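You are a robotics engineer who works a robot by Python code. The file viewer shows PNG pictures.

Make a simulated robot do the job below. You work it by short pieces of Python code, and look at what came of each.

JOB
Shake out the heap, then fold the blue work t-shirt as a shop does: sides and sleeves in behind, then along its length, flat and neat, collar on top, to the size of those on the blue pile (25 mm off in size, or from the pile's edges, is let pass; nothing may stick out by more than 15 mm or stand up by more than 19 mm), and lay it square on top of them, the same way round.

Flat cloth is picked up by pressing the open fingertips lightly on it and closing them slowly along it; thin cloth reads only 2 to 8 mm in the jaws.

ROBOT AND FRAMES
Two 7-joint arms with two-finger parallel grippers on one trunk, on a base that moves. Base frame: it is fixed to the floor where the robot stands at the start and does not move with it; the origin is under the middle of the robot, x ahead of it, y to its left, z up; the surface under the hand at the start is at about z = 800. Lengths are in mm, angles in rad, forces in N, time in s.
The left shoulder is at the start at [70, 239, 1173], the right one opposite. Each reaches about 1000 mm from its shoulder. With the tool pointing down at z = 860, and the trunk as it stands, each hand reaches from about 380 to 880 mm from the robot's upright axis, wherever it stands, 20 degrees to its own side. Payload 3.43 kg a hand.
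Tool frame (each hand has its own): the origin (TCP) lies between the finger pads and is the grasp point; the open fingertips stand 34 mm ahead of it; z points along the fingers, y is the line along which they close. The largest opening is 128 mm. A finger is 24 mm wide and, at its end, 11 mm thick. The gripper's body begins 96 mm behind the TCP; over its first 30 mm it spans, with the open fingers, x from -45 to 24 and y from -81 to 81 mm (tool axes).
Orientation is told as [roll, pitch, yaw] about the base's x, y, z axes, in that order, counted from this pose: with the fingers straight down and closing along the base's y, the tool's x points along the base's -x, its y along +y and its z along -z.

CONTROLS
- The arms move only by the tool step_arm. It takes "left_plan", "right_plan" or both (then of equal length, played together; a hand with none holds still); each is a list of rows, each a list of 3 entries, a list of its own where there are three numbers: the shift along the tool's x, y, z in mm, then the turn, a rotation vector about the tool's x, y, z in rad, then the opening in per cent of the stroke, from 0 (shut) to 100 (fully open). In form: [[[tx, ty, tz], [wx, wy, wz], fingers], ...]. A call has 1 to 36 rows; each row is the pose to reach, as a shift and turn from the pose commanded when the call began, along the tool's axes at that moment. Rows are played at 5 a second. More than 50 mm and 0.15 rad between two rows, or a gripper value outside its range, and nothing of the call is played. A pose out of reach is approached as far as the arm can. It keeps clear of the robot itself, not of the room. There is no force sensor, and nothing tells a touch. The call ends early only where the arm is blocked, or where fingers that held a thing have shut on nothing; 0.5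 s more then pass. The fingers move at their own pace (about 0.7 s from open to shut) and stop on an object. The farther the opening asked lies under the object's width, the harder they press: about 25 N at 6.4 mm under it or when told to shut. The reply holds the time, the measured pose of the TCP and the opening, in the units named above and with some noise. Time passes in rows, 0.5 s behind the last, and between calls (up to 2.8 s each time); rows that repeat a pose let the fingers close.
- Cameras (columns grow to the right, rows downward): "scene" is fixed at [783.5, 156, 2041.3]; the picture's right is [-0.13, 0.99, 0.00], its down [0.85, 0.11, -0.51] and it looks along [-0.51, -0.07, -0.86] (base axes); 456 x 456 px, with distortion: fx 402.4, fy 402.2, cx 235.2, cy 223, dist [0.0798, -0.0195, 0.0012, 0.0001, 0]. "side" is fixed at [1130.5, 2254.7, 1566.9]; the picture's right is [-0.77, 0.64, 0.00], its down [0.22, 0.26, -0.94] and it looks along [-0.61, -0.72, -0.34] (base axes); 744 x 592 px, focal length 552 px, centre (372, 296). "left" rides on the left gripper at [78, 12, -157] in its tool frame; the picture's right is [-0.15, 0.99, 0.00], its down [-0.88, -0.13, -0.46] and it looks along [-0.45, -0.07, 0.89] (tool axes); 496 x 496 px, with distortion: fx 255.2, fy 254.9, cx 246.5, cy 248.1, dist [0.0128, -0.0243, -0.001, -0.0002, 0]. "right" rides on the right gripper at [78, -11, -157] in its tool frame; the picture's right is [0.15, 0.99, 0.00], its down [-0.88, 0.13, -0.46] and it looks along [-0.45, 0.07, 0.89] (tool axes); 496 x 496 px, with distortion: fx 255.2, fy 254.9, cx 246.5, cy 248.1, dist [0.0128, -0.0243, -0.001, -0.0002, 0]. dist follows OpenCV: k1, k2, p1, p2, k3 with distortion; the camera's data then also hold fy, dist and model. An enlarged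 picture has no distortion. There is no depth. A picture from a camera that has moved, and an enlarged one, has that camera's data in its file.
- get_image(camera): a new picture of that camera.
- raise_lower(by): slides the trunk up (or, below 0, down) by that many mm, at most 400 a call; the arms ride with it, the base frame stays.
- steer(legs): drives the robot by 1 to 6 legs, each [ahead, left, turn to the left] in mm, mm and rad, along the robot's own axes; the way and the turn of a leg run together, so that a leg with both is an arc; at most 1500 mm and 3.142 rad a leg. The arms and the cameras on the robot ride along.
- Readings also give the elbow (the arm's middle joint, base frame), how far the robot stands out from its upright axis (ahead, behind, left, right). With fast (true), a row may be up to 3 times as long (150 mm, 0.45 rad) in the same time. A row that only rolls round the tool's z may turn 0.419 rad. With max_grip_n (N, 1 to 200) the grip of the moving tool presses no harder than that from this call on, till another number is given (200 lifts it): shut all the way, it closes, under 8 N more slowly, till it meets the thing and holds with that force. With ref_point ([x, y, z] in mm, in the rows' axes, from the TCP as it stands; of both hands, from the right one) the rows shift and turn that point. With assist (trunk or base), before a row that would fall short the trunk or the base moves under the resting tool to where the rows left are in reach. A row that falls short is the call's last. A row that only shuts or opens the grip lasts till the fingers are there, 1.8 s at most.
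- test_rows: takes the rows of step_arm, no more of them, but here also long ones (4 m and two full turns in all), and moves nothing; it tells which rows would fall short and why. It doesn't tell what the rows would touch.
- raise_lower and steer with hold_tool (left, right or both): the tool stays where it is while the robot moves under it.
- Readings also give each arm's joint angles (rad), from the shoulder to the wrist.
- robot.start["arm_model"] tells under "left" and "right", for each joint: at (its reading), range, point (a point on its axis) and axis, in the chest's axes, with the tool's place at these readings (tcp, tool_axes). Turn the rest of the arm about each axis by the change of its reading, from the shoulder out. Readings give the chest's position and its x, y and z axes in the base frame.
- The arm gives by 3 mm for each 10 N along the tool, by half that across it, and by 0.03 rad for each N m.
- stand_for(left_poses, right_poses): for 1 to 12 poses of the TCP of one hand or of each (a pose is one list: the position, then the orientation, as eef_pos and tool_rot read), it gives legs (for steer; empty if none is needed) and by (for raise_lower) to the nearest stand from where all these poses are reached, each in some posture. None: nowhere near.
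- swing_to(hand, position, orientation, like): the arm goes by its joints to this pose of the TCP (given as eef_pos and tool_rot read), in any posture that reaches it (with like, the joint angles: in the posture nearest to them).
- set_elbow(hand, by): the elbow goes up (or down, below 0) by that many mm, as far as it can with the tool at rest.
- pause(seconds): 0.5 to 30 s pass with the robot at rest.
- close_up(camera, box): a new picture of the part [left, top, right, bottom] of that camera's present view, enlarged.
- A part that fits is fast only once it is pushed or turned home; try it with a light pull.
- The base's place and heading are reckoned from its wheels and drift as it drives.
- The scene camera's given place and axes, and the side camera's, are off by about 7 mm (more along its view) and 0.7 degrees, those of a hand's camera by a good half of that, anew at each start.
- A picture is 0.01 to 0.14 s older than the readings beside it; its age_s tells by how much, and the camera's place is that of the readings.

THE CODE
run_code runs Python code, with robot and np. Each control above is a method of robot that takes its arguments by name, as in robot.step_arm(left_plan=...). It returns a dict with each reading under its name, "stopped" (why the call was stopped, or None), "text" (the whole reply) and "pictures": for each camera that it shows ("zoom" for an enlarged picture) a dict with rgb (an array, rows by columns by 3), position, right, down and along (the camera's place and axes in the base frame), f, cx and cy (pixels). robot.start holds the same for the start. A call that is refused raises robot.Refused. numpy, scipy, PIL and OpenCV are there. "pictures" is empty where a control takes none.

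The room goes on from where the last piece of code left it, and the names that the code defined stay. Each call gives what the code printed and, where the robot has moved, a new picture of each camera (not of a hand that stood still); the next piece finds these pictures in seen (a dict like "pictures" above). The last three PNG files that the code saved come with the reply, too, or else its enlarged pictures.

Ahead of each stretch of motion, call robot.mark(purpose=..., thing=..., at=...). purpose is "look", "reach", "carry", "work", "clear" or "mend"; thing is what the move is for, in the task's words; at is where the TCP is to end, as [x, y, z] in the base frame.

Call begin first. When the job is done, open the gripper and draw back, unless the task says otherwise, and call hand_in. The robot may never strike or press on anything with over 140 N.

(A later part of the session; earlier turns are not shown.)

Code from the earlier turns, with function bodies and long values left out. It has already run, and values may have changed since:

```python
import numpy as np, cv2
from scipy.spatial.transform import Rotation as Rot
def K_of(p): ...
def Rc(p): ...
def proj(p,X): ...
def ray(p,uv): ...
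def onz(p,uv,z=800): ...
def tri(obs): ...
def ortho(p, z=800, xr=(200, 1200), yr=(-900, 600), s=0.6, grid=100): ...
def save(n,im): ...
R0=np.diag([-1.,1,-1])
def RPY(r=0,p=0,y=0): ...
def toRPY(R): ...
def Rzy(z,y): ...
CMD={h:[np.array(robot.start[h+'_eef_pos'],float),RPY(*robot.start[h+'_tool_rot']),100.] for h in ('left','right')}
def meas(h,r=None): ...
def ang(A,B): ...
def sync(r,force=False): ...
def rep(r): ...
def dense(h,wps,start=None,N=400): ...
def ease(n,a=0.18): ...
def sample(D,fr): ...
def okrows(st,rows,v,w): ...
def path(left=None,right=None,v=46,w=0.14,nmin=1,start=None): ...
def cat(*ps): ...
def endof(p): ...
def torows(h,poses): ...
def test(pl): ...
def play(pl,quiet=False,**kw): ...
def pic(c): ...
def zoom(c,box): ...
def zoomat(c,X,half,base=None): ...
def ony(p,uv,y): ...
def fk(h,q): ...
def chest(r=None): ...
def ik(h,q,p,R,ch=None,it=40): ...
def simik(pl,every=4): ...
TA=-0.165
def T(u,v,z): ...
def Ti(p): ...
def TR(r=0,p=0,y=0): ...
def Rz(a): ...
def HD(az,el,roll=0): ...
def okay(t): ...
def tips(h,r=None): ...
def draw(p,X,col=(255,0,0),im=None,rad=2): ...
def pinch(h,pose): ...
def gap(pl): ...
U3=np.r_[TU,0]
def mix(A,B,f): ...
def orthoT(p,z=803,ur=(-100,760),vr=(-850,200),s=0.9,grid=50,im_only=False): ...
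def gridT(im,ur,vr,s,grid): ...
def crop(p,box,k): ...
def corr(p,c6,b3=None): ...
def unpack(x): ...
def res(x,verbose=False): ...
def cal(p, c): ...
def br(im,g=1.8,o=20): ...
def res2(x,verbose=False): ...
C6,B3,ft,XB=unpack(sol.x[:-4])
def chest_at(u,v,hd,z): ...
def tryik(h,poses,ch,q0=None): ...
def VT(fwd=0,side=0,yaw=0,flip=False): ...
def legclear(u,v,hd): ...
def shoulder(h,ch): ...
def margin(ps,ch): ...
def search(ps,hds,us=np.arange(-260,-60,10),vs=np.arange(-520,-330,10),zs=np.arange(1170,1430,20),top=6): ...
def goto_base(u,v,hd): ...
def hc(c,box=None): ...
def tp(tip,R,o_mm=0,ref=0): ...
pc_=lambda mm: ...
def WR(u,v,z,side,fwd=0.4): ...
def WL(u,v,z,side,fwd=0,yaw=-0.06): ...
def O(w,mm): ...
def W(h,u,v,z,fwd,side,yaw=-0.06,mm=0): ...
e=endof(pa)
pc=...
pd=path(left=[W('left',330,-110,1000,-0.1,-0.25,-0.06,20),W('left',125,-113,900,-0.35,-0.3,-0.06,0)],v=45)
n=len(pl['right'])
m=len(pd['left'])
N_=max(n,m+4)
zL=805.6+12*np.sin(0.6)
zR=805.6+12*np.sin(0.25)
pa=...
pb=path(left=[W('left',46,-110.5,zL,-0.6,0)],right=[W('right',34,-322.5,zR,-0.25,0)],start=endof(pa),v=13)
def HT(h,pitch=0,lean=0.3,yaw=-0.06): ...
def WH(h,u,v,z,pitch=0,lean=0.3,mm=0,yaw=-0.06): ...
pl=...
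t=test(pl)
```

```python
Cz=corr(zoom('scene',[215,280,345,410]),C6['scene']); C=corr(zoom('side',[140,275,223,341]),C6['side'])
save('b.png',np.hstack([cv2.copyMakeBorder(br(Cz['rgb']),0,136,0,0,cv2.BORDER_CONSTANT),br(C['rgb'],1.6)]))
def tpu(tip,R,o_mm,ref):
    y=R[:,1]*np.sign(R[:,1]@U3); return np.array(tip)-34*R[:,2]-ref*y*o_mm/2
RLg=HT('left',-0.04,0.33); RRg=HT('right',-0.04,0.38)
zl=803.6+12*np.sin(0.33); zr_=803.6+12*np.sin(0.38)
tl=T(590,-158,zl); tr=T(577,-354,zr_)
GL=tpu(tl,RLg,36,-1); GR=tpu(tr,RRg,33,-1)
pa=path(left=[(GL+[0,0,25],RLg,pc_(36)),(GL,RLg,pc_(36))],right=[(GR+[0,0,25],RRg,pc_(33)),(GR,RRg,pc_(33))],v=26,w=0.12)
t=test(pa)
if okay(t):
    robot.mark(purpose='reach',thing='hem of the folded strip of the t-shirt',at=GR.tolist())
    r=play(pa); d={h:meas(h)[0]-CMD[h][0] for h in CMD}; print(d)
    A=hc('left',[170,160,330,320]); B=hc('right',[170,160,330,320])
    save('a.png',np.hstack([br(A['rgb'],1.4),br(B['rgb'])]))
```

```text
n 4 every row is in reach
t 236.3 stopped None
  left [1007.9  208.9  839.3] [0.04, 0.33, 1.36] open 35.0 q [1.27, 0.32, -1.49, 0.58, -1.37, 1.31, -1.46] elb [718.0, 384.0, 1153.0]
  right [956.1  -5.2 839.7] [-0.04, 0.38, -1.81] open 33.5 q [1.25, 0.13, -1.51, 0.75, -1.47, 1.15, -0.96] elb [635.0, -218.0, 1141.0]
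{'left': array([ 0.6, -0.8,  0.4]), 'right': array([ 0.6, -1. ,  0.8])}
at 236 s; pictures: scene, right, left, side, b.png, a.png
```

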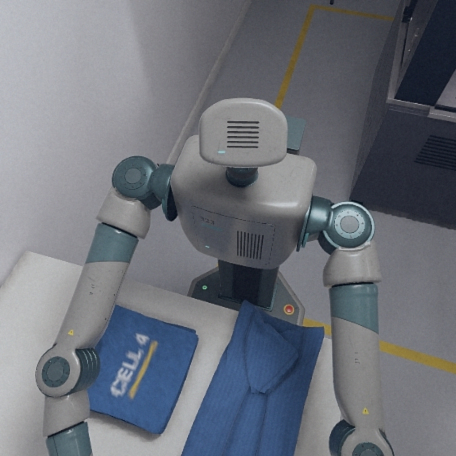

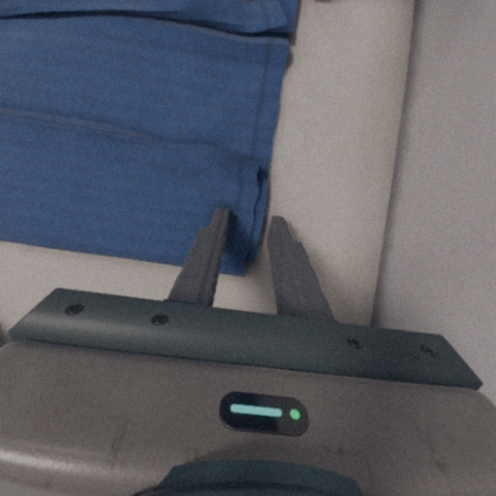

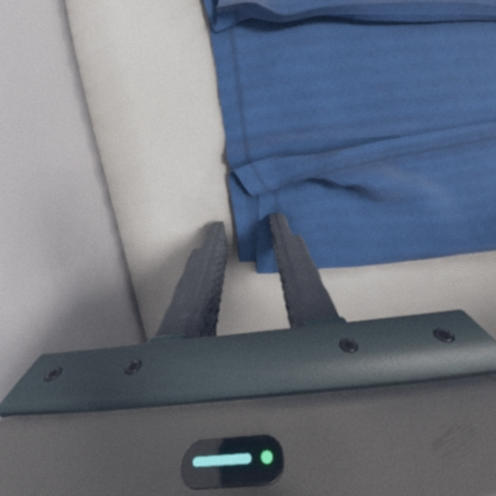

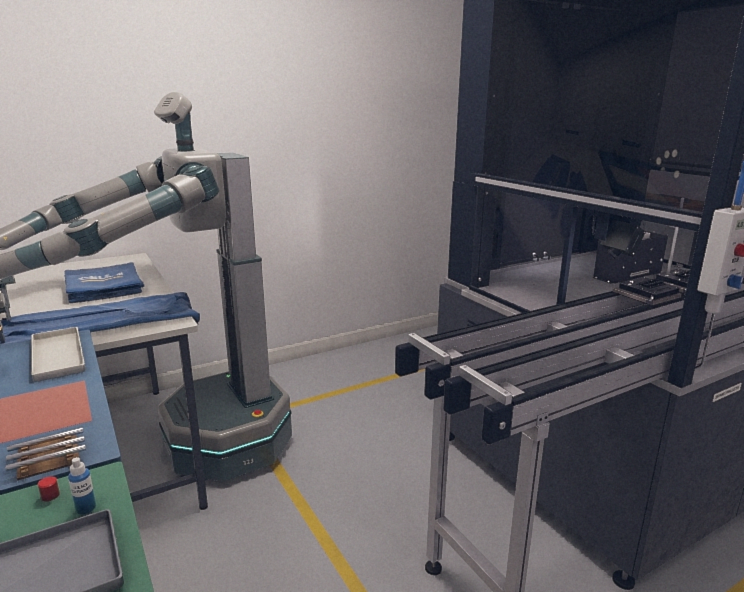

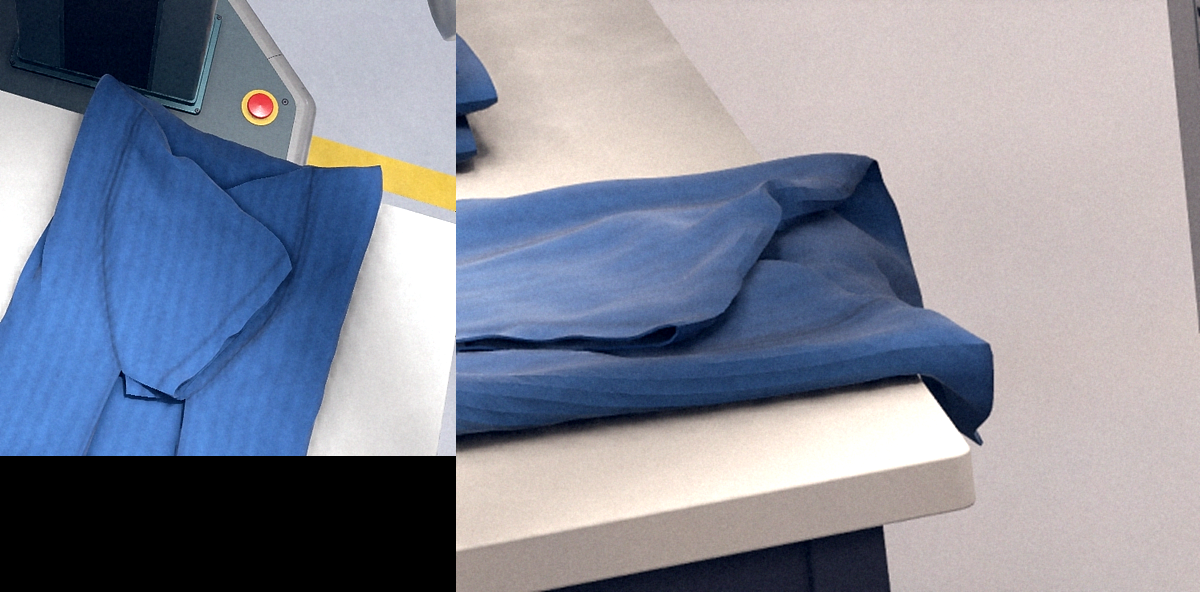

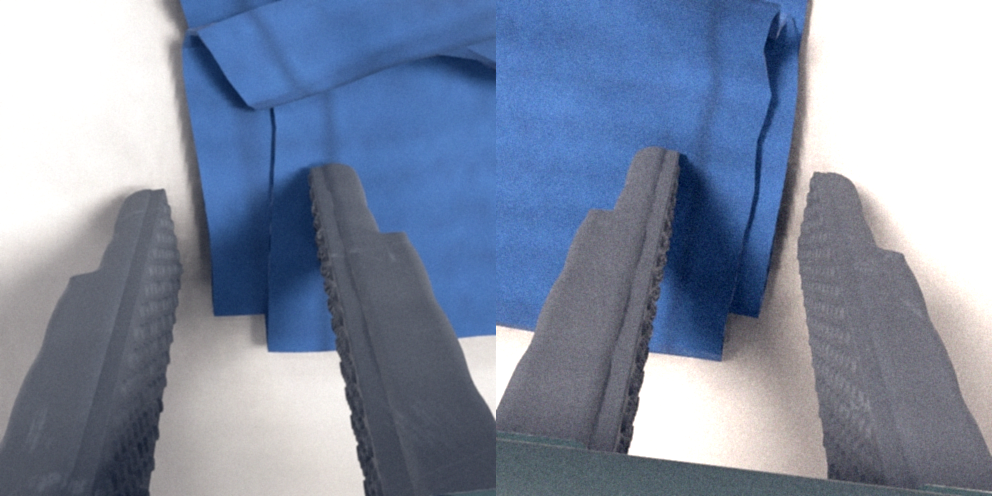

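```python
for nm,a,c in [('R corner',(106,74),(875-456,158)),('L corner',(381,166),(992-456,345))]:
    X,e=tri([(Cz,a),(C,c)]); print(nm,Ti(X),e)
L=[];Rr=[]
for ol,orr in zip([31,26,21,17,13],[29,25,21,17,13]):
    L.append((tpu(tl-[0,0,1],RLg,ol,-1),RLg,pc_(ol))); Rr.append((tpu(tr-[0,0,0.7],RRg,orr,-1),RRg,pc_(orr)))
L.append((L[-1][0],L[-1][1],0)); Rr.append((Rr[-1][0],Rr[-1][1],0))
r=play({'left':L,'right':Rr})
A=hc('left',[170,160,330,320]); B=hc('right',[170,160,330,320])
save('a.png',np.hstack([br(A['rgb'],1.4),br(B['rgb'])]))
if min(r['left_opening'],r['right_opening'])>2:
    pl=path(left=[WH('left',572,-157,850,0.1,0.33),WH('left',520,-154,935,0.3,0.33)],right=[WH('right',559,-353,850,0.1,0.38),WH('right',507,-351,935,0.3,0.38)],v=28,w=0.1)
    if okay(test(pl)):
        robot.mark(purpose='work',thing='fold the t-shirt along its length',at=T(0,-320,850).tolist())
        r=play(pl)
        C=zoom('side',[0,240,210,390]); save('c.png',br(C['rgb'],1.6))
```

```text
R corner [ -47.3 -334.6  802.1] [array([-0.1,  0.2]), array([ 0.3, -0.4])]
L corner [-33.3 -78.  800.6] [array([ 0.1, -0.4]), array([-0.8,  0.1])]
t 243.0 stopped None
  left [997.  212.2 840.1] [0.05, 0.33, 1.36] open 3.4 q [1.27, 0.38, -1.5, 0.69, -1.38, 1.3, -1.4] elb [715.0, 406.0, 1153.0]
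  right [946.7  -3.6 839.9] [-0.04, 0.38, -1.81] open 4.7 q [1.25, 0.16, -1.52, 0.82, -1.48, 1.14, -0.92] elb [633.0, -229.0, 1140.0]
n 7 every row is in reach
t 245.0 stopped None
  left [911.6 230.9 966. ] [-0.31, 0.32, 1.25] open 3.1 q [1.39, 0.84, -1.54, 1.7, -1.67, 1.04, -0.84] elb [655.0, 588.0, 1217.0]
  right [861.1  15.5 965.1] [0.32, 0.36, -1.68] open 4.0 q [1.43, 0.44, -1.64, 1.73, -1.95, 1.04, -0.18] elb [604.0, -345.0, 1216.0]
at 245 s; pictures: scene, right, left, side, a.png, c.png
```

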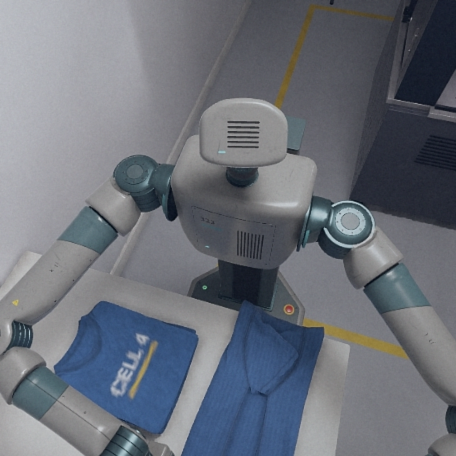

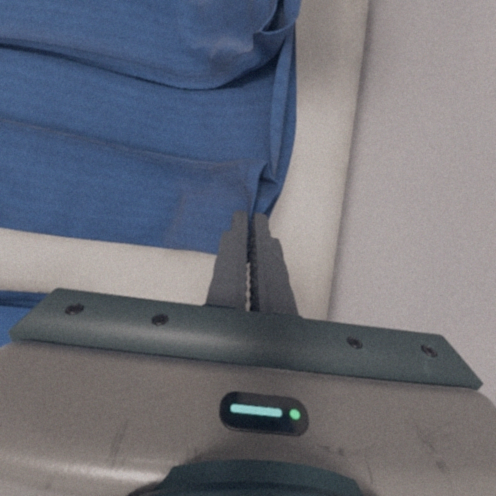

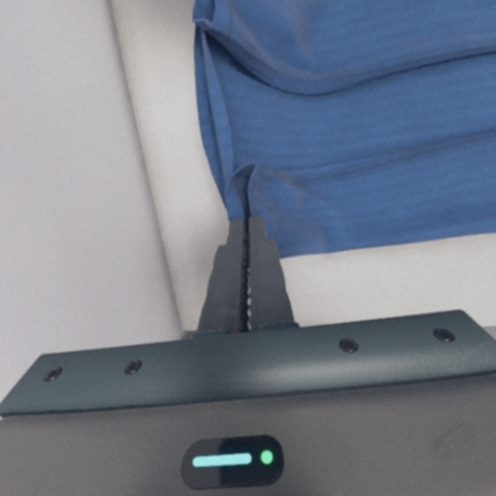

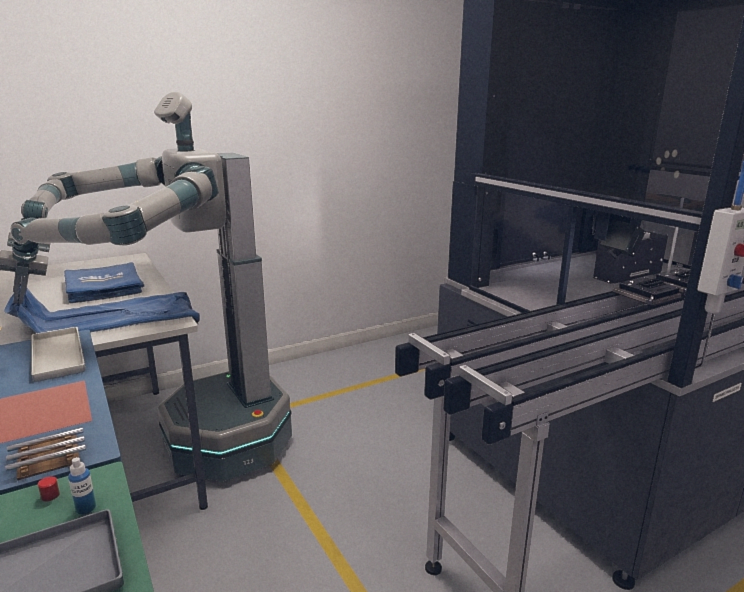

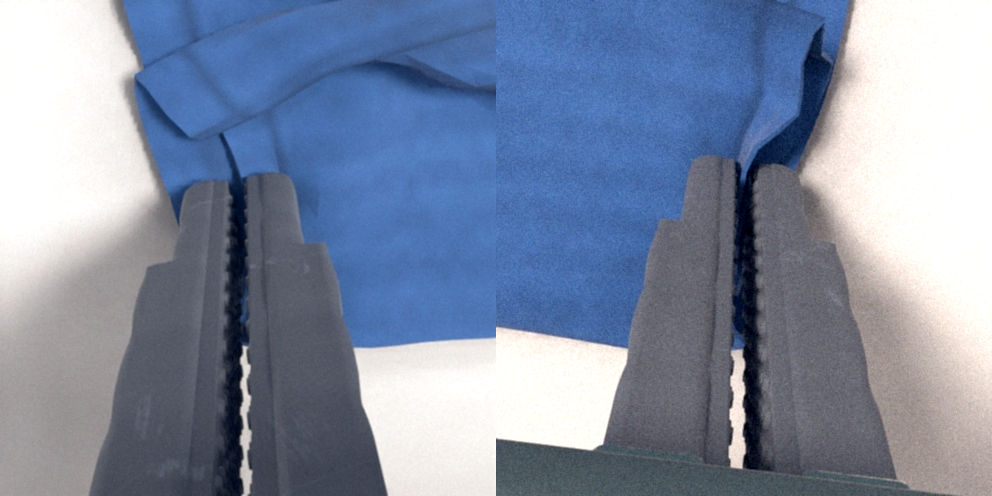

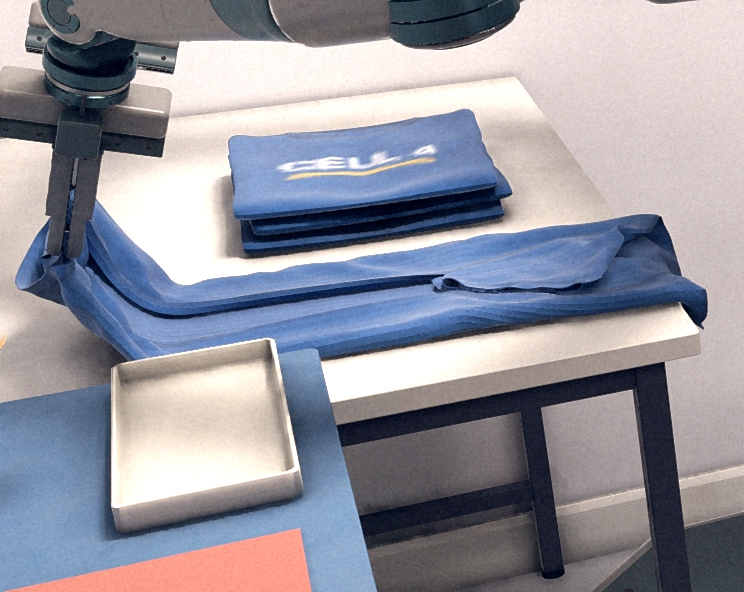

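```python
pl=path(left=[WH('left',470,-149,1005,0.3,0.33),WH('left',425,-145,1055,0.3,0.33)],right=[WH('right',457,-346,1005,0.3,0.38),WH('right',412,-342,1055,0.3,0.38)],v=30,w=0.1)
if okay(test(pl)):
    r=play(pl,quiet=True)
    C=zoom('side',[0,220,210,390]); save('c.png',br(C['rgb'],1.6))
    r=robot.steer(legs=[[-265,20,0]]); sync(r,True); rep(r); print(Ti(r['chest position']),[Ti(meas(h)[0]+34*meas(h)[1][:,2]) for h in CMD])
    C=zoom('side',[0,220,210,390]); save('b.png',br(C['rgb'],1.6))
```

```text
n 6 every row is in reach
t 250.4 stopped None
  left [ 557.6  314.8 1085.3] [-0.31, 0.32, 1.24] open 3.1 q [1.54, 1.01, -1.45, 2.05, -1.59, 1.22, -0.65] elb [351.0, 703.0, 1271.0]
  right [ 507.    99.3 1084.8] [0.32, 0.36, -1.68] open 4.0 q [1.6, 0.48, -1.55, 2.06, -1.86, 1.24, 0.08] elb [338.0, -298.9, 1289.0]
[-431.2 -357.4 1274.9] [array([ 157.7, -129.9, 1054.5]), array([ 144.7, -327.4, 1054.6])]
at 251 s; pictures: scene, right, left, side, c.png, b.png
```

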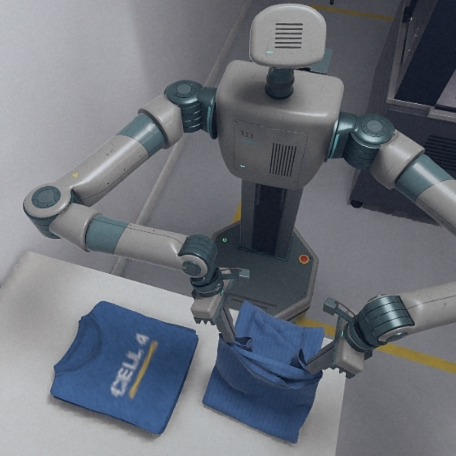

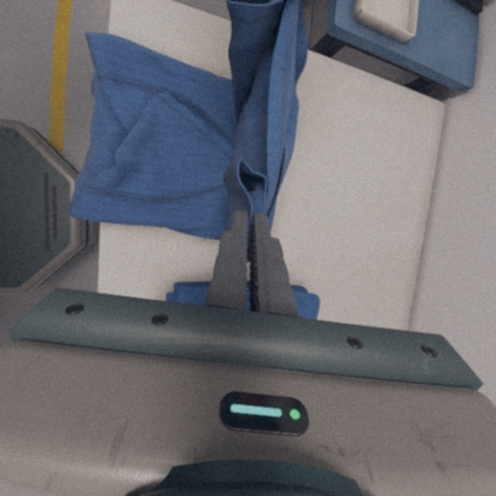

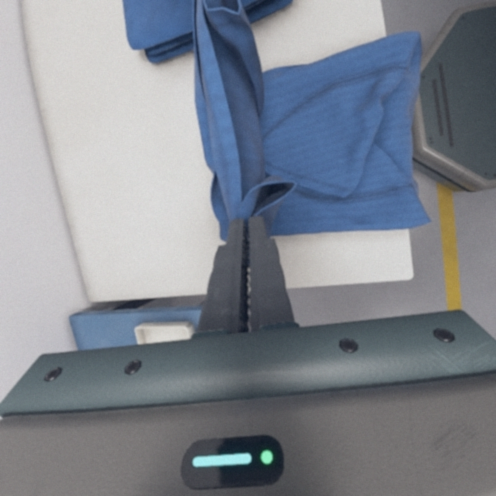

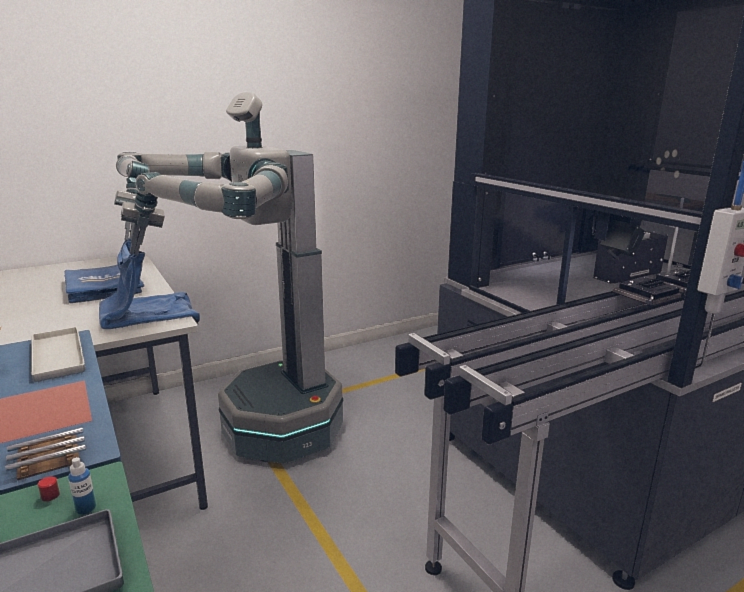

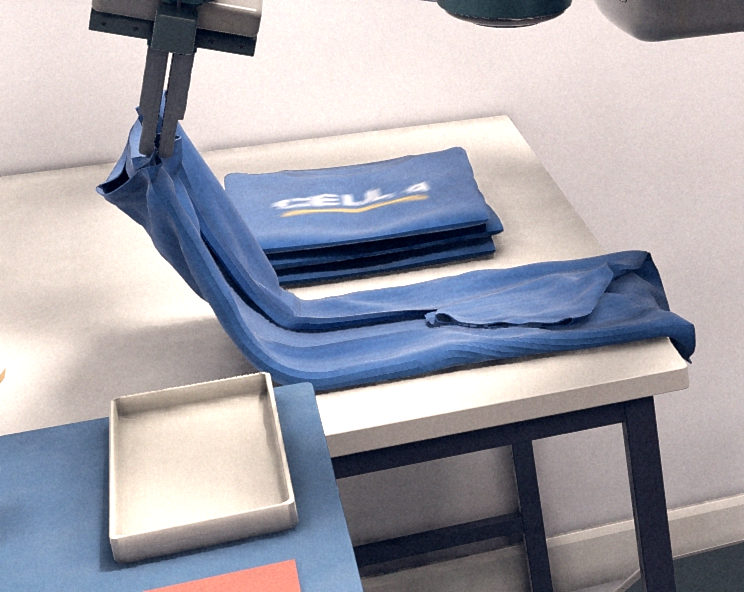

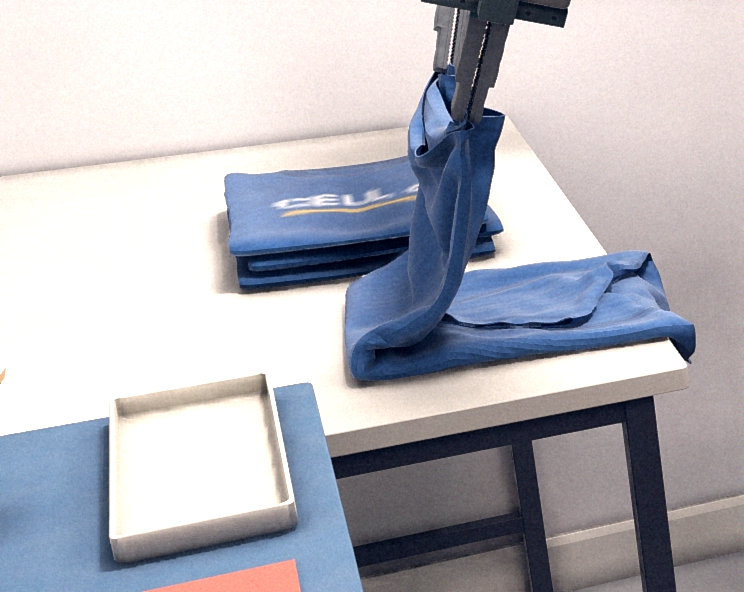

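```python
Cz=zoom('scene',[180,280,350,450]); C=zoom('side',[95,225,185,335])
save('a.png',cv2.resize(br(Cz['rgb']),None,fx=1.7,fy=1.7,interpolation=cv2.INTER_CUBIC)); save('b.png',br(C['rgb'],1.6))
A=hc('left',[150,0,400,250]); B=hc('right',[120,0,370,250]); save('c.png',np.hstack([br(A['rgb'],1.4),br(B['rgb'])]))
```

```text
at 251 s; pictures: a.png, b.png, c.png
```

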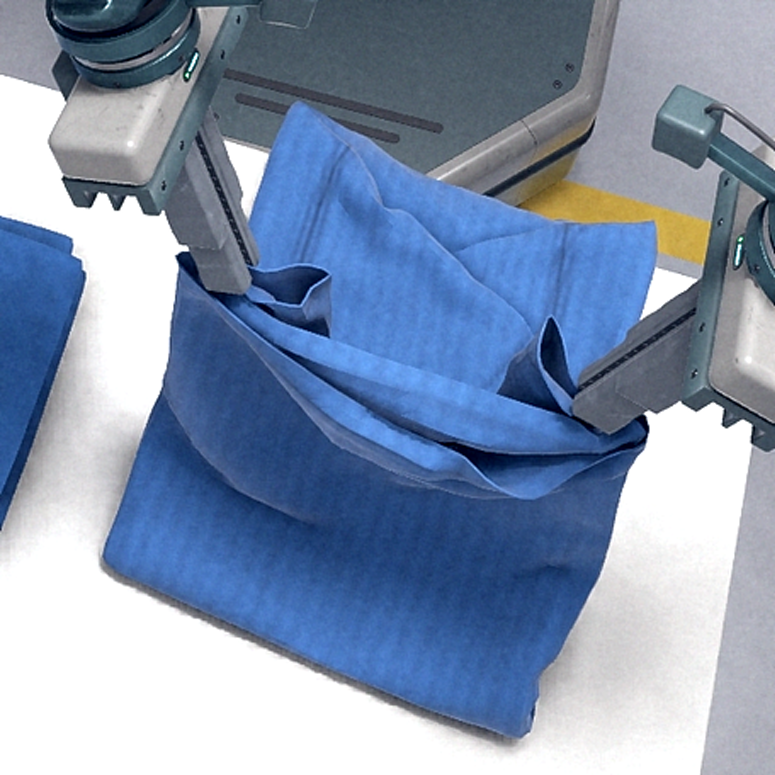

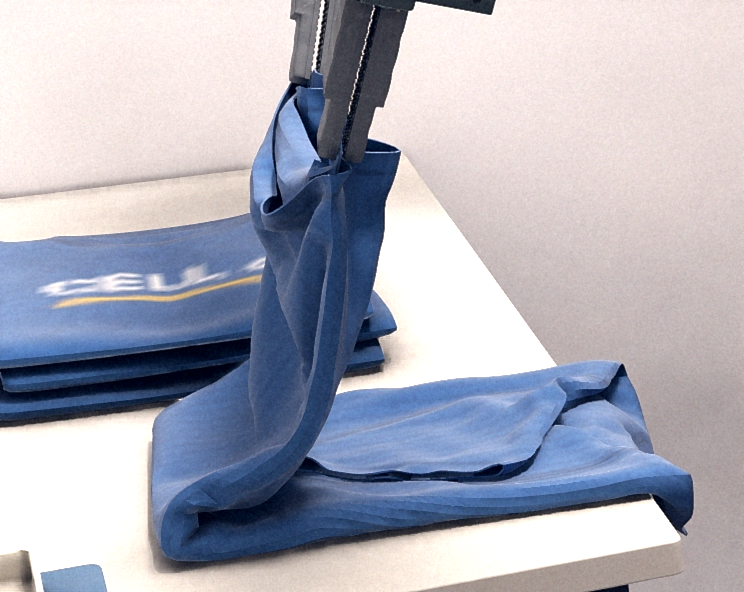

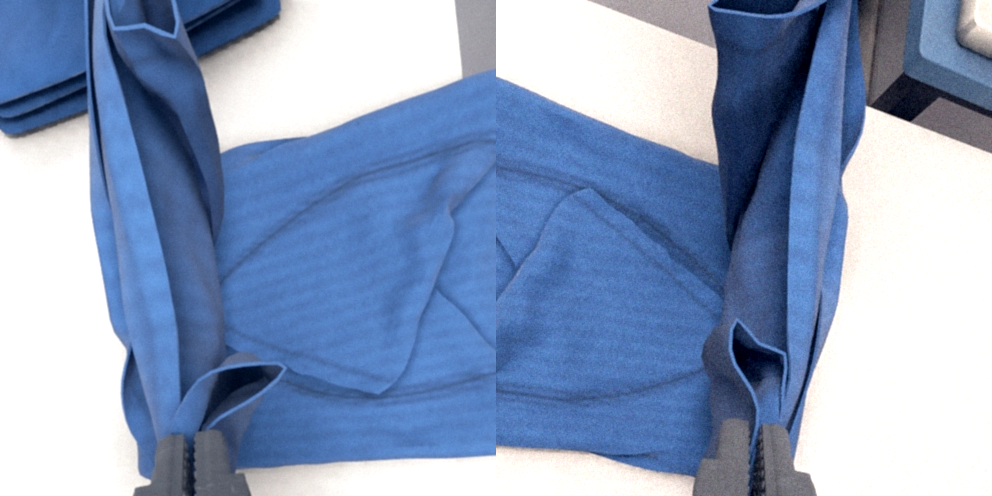

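```python
pl=path(left=[WH('left',80,-124,985,0.45,0.35),WH('left',28,-123,908,0.6,0.38),WH('left',8,-120,866,0.7,0.4),WH('left',0,-107,832,0.75,0.4)],
        right=[WH('right',66,-315,985,0.45,0.38),WH('right',13,-305,908,0.6,0.4),WH('right',-7,-301,866,0.7,0.4),WH('right',-15,-311,832,0.75,0.4)],v=24,w=0.1)
t=test(pl); simik(pl,6)
if okay(t):
    r=play(pl)
    Cz=corr(zoom('scene',[185,275,355,445]),C6['scene']); C=corr(zoom('side',[95,265,220,365]),C6['side'])
    save('a.png',br(orthoT(Cz,z=815,ur=(-100,380),vr=(-460,20),s=1.7,grid=20))); save('b.png',br(C['rgb'],1.6))
```

```text
n 14 right hand would fall short: row 11, 12, 13, 14 (row 11: joint 5 at its end (1 is at the shoulder); short by 7.0 mm and 0.017 rad; another posture of the arm reaches the last pose; with assist the robot looks for a place from which the rows are in reach)
left 0 err0 [1.52, 1.03, -1.46, 2.07, -1.62, 1.2, -0.64] elb [ 347.  708. 1266.] wr [ 500.  407. 1292.]
left 6 err0 [1.25, 1.24, -1.56, 2.43, -2.19, 0.93, -0.4] elb [ 269.  765. 1222.] wr [ 368.  445. 1177.]
left 12 err0 [0.05, 1.22, -0.79, 2.4, -2.86, 0.69, -0.47] elb [ 138.  785. 1105.] wr [ 274.  485. 1026.]
left 13 err0 [-0.06, 1.19, -0.7, 2.38, -2.86, 0.66, -0.52] elb [ 122.  784. 1095.] wr [ 271.  491. 1014.]
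right 0 err0 [1.59, 0.47, -1.56, 2.08, -1.9, 1.24, 0.11] elb [ 340. -297. 1284.] wr [ 413.   33. 1288.]
right 6 err0 [1.4, 0.37, -1.75, 2.39, -2.48, 1.44, 0.49] elb [ 354. -260. 1201.] wr [ 281.   70. 1176.]
right 12 err7 [1.59, -0.22, -2.57, 2.36, -2.86, 1.57, 1.4] elb [ 401.  -28. 1253.] wr [ 179.   99. 1032.]
right 13 err6 [1.55, -0.21, -2.57, 2.35, -2.86, 1.6, 1.39] elb [ 400.  -32. 1237.] wr [ 175.  101. 1023.]
at 251 s; pictures: scene, side
```

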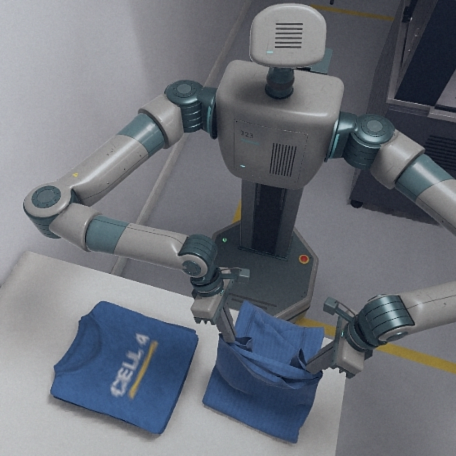

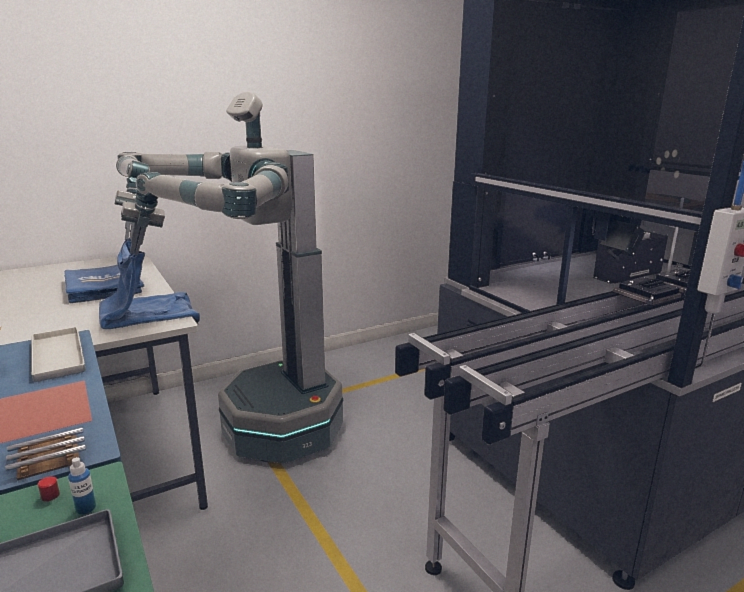

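```python
pl=path(left=[WH('left',80,-124,985,0.33,0.35),WH('left',28,-123,908,0.38,0.38),WH('left',8,-120,866,0.42,0.4),WH('left',0,-107,832,0.45,0.4)],
        right=[WH('right',66,-315,985,0.33,0.4),WH('right',13,-305,908,0.38,0.45),WH('right',-7,-301,866,0.42,0.48),WH('right',-15,-311,832,0.45,0.48)],v=24,w=0.1)
t=test(pl); simik(pl,6)
if okay(t):
    r=play(pl)
    Cz=corr(zoom('scene',[185,275,355,445]),C6['scene']); C=corr(zoom('side',[95,265,220,365]),C6['side'])
    save('a.png',br(orthoT(Cz,z=815,ur=(-100,380),vr=(-460,20),s=1.7,grid=20))); save('b.png',br(C['rgb'],1.6))
```

```text
n 14 every row is in reach
left 0 err0 [1.53, 1.02, -1.46, 2.06, -1.6, 1.21, -0.65] elb [ 349.  707. 1267.] wr [ 503.  407. 1293.]
left 6 err0 [1.32, 1.19, -1.55, 2.34, -1.93, 1.01, -0.5] elb [ 289.  753. 1228.] wr [ 404.  437. 1193.]
left 12 err0 [0.99, 1.27, -1.66, 2.36, -2.46, 0.73, -0.37] elb [ 239.  774. 1185.] wr [ 333.  472. 1066.]
left 13 err0 [0.97, 1.27, -1.67, 2.35, -2.5, 0.7, -0.36] elb [ 235.  776. 1183.] wr [ 330.  477. 1056.]
right 0 err0 [1.59, 0.47, -1.56, 2.07, -1.88, 1.24, 0.1] elb [ 340. -298. 1283.] wr [ 415.   32. 1288.]
right 6 err0 [1.41, 0.44, -1.68, 2.32, -2.29, 1.29, 0.4] elb [ 342. -283. 1205.] wr [ 315.   54. 1189.]
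right 12 err0 [1.11, 0.42, -1.87, 2.35, -2.82, 1.32, 0.48] elb [ 305. -274. 1088.] wr [ 239.   57. 1058.]
right 13 err0 [1.09, 0.44, -1.88, 2.34, -2.86, 1.31, 0.47] elb [ 297. -277. 1080.] wr [ 235.   53. 1048.]
t 254.3 stopped None
  left [401.8 366.7 860.5] [-0.48, 0.36, 1.17] open 3.1 q [0.95, 1.27, -1.65, 2.35, -2.51, 0.7, -0.36] elb [231.0, 776.0, 1183.0]
  right [346.9 139.6 859. ] [0.5, 0.43, -1.57] open 4.0 q [1.08, 0.44, -1.88, 2.35, -2.87, 1.31, 0.47] elb [295.0, -279.0, 1080.0]
at 254 s; pictures: scene, right, left, side, a.png, b.png
```

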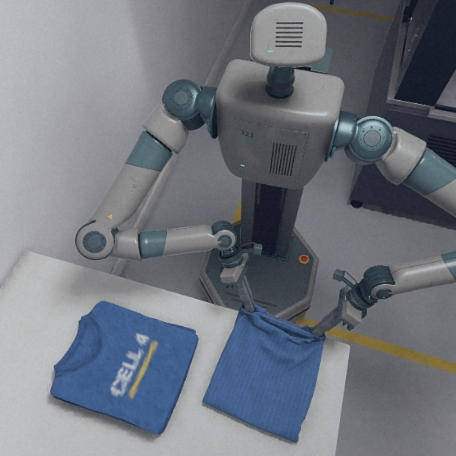

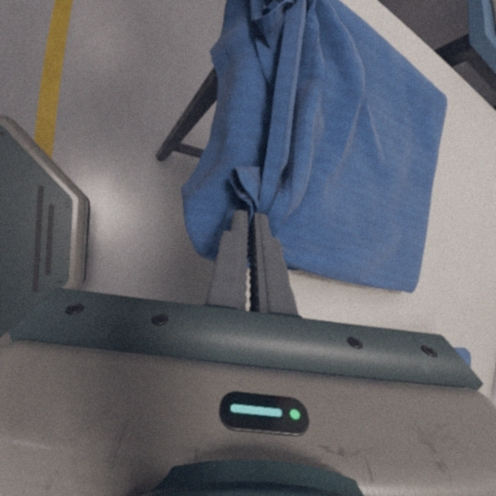

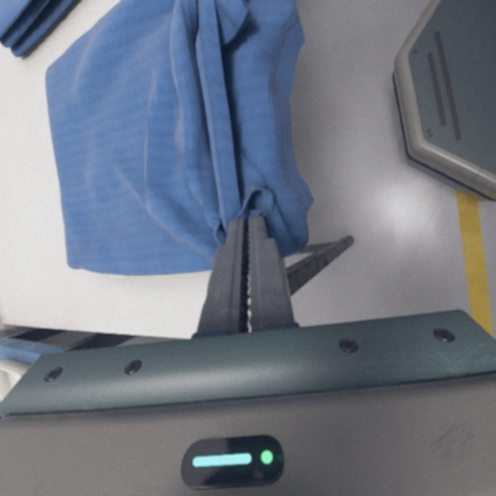

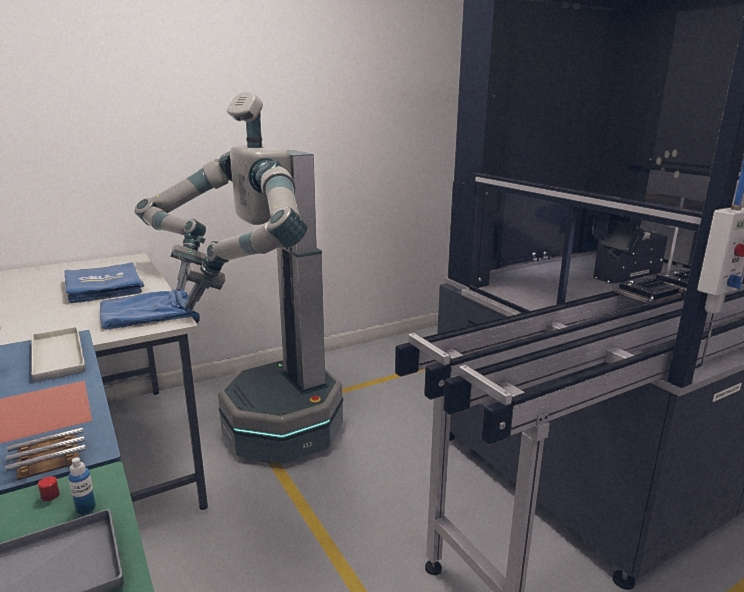

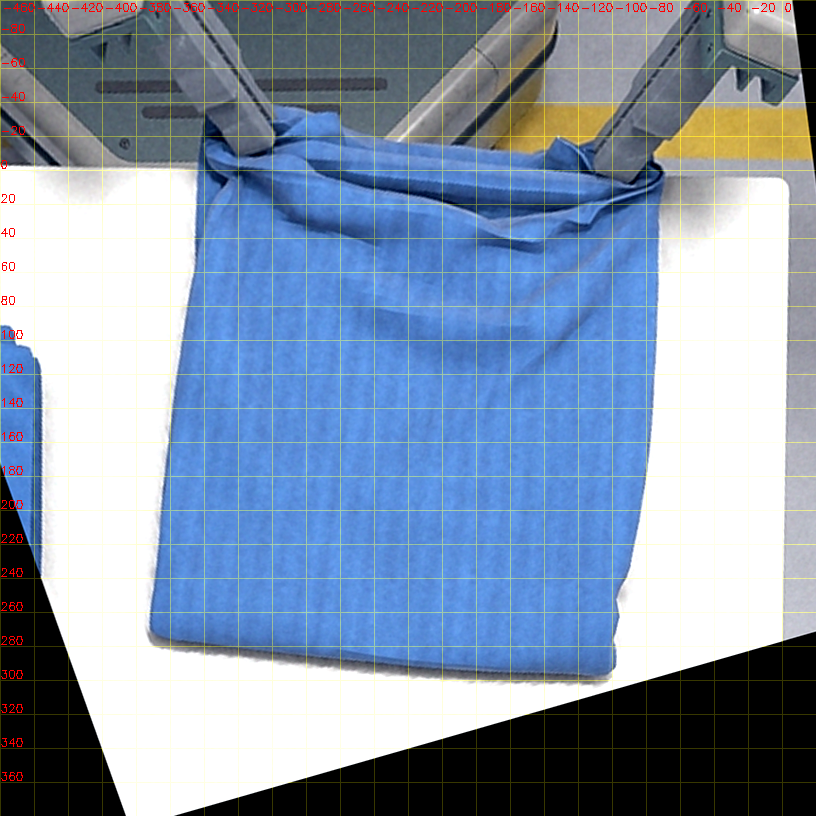

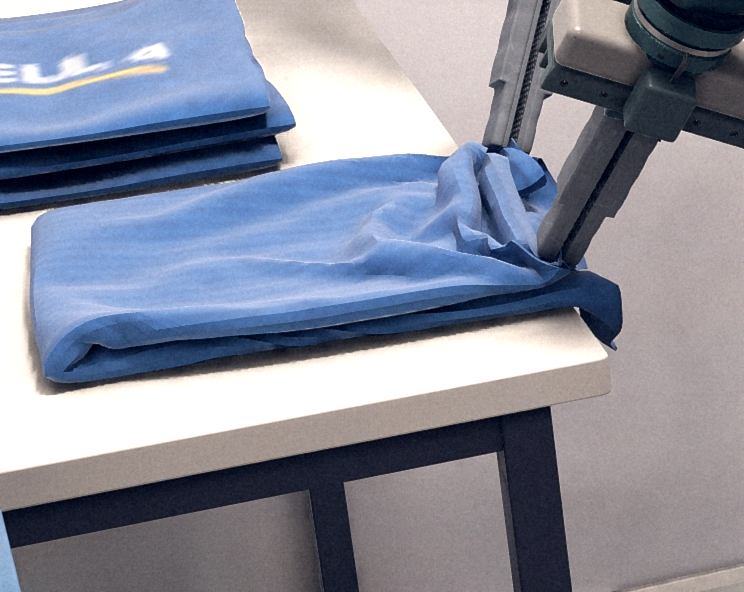

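```python
pa=path(left=[WH('left',-12,-104,824,0.38,0.4)],right=[WH('right',-23,-313,824,0.33,0.48)],v=10,w=0.1)
e=endof(pa); pb={h:[O(e[h],18)] for h in e}
pc=path(left=[WH('left',-26,-100,838,0.33,0.4,20),WH('left',-20,-85,890,0.25,0.4,20),WH('left',40,-90,935,0.0,0.4,20)],
        right=[WH('right',-36,-317,838,0.27,0.48,20),WH('right',-28,-330,890,0.2,0.45,20),WH('right',35,-335,935,0.0,0.4,20)],start=endof(pb),v=28)
pl=cat(pa,pb,pc); t=test(pl)
if okay(t):
    r=play(pa,quiet=True)
    robot.mark(purpose='clear',thing='hem of the t-shirt',at=pc['right'][-1][0].tolist())
    r=play(cat(pb,pc))
    Cz=corr(zoom('scene',[185,275,355,445]),C6['scene']); C=corr(zoom('side',[95,265,220,365]),C6['side'])
    save('a.png',br(orthoT(Cz,z=815,ur=(-100,380),vr=(-460,20),s=1.7,grid=20))); save('b.png',br(C['rgb'],1.6))
```

```text
n 11 every row is in reach
t 259.5 stopped None
  left [457.4 373.3 965.7] [-0.0, 0.4, 1.35] open 18.3 q [1.36, 1.17, -1.58, 2.11, -1.48, 1.13, -0.76] elb [295.0, 747.0, 1234.0]
  right [406.4 107.3 966.1] [0.0, 0.4, -1.79] open 21.1 q [1.45, 0.52, -1.7, 2.15, -1.84, 1.08, 0.17] elb [325.0, -314.0, 1225.0]
at 259 s; pictures: scene, right, left, side, a.png, b.png
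```

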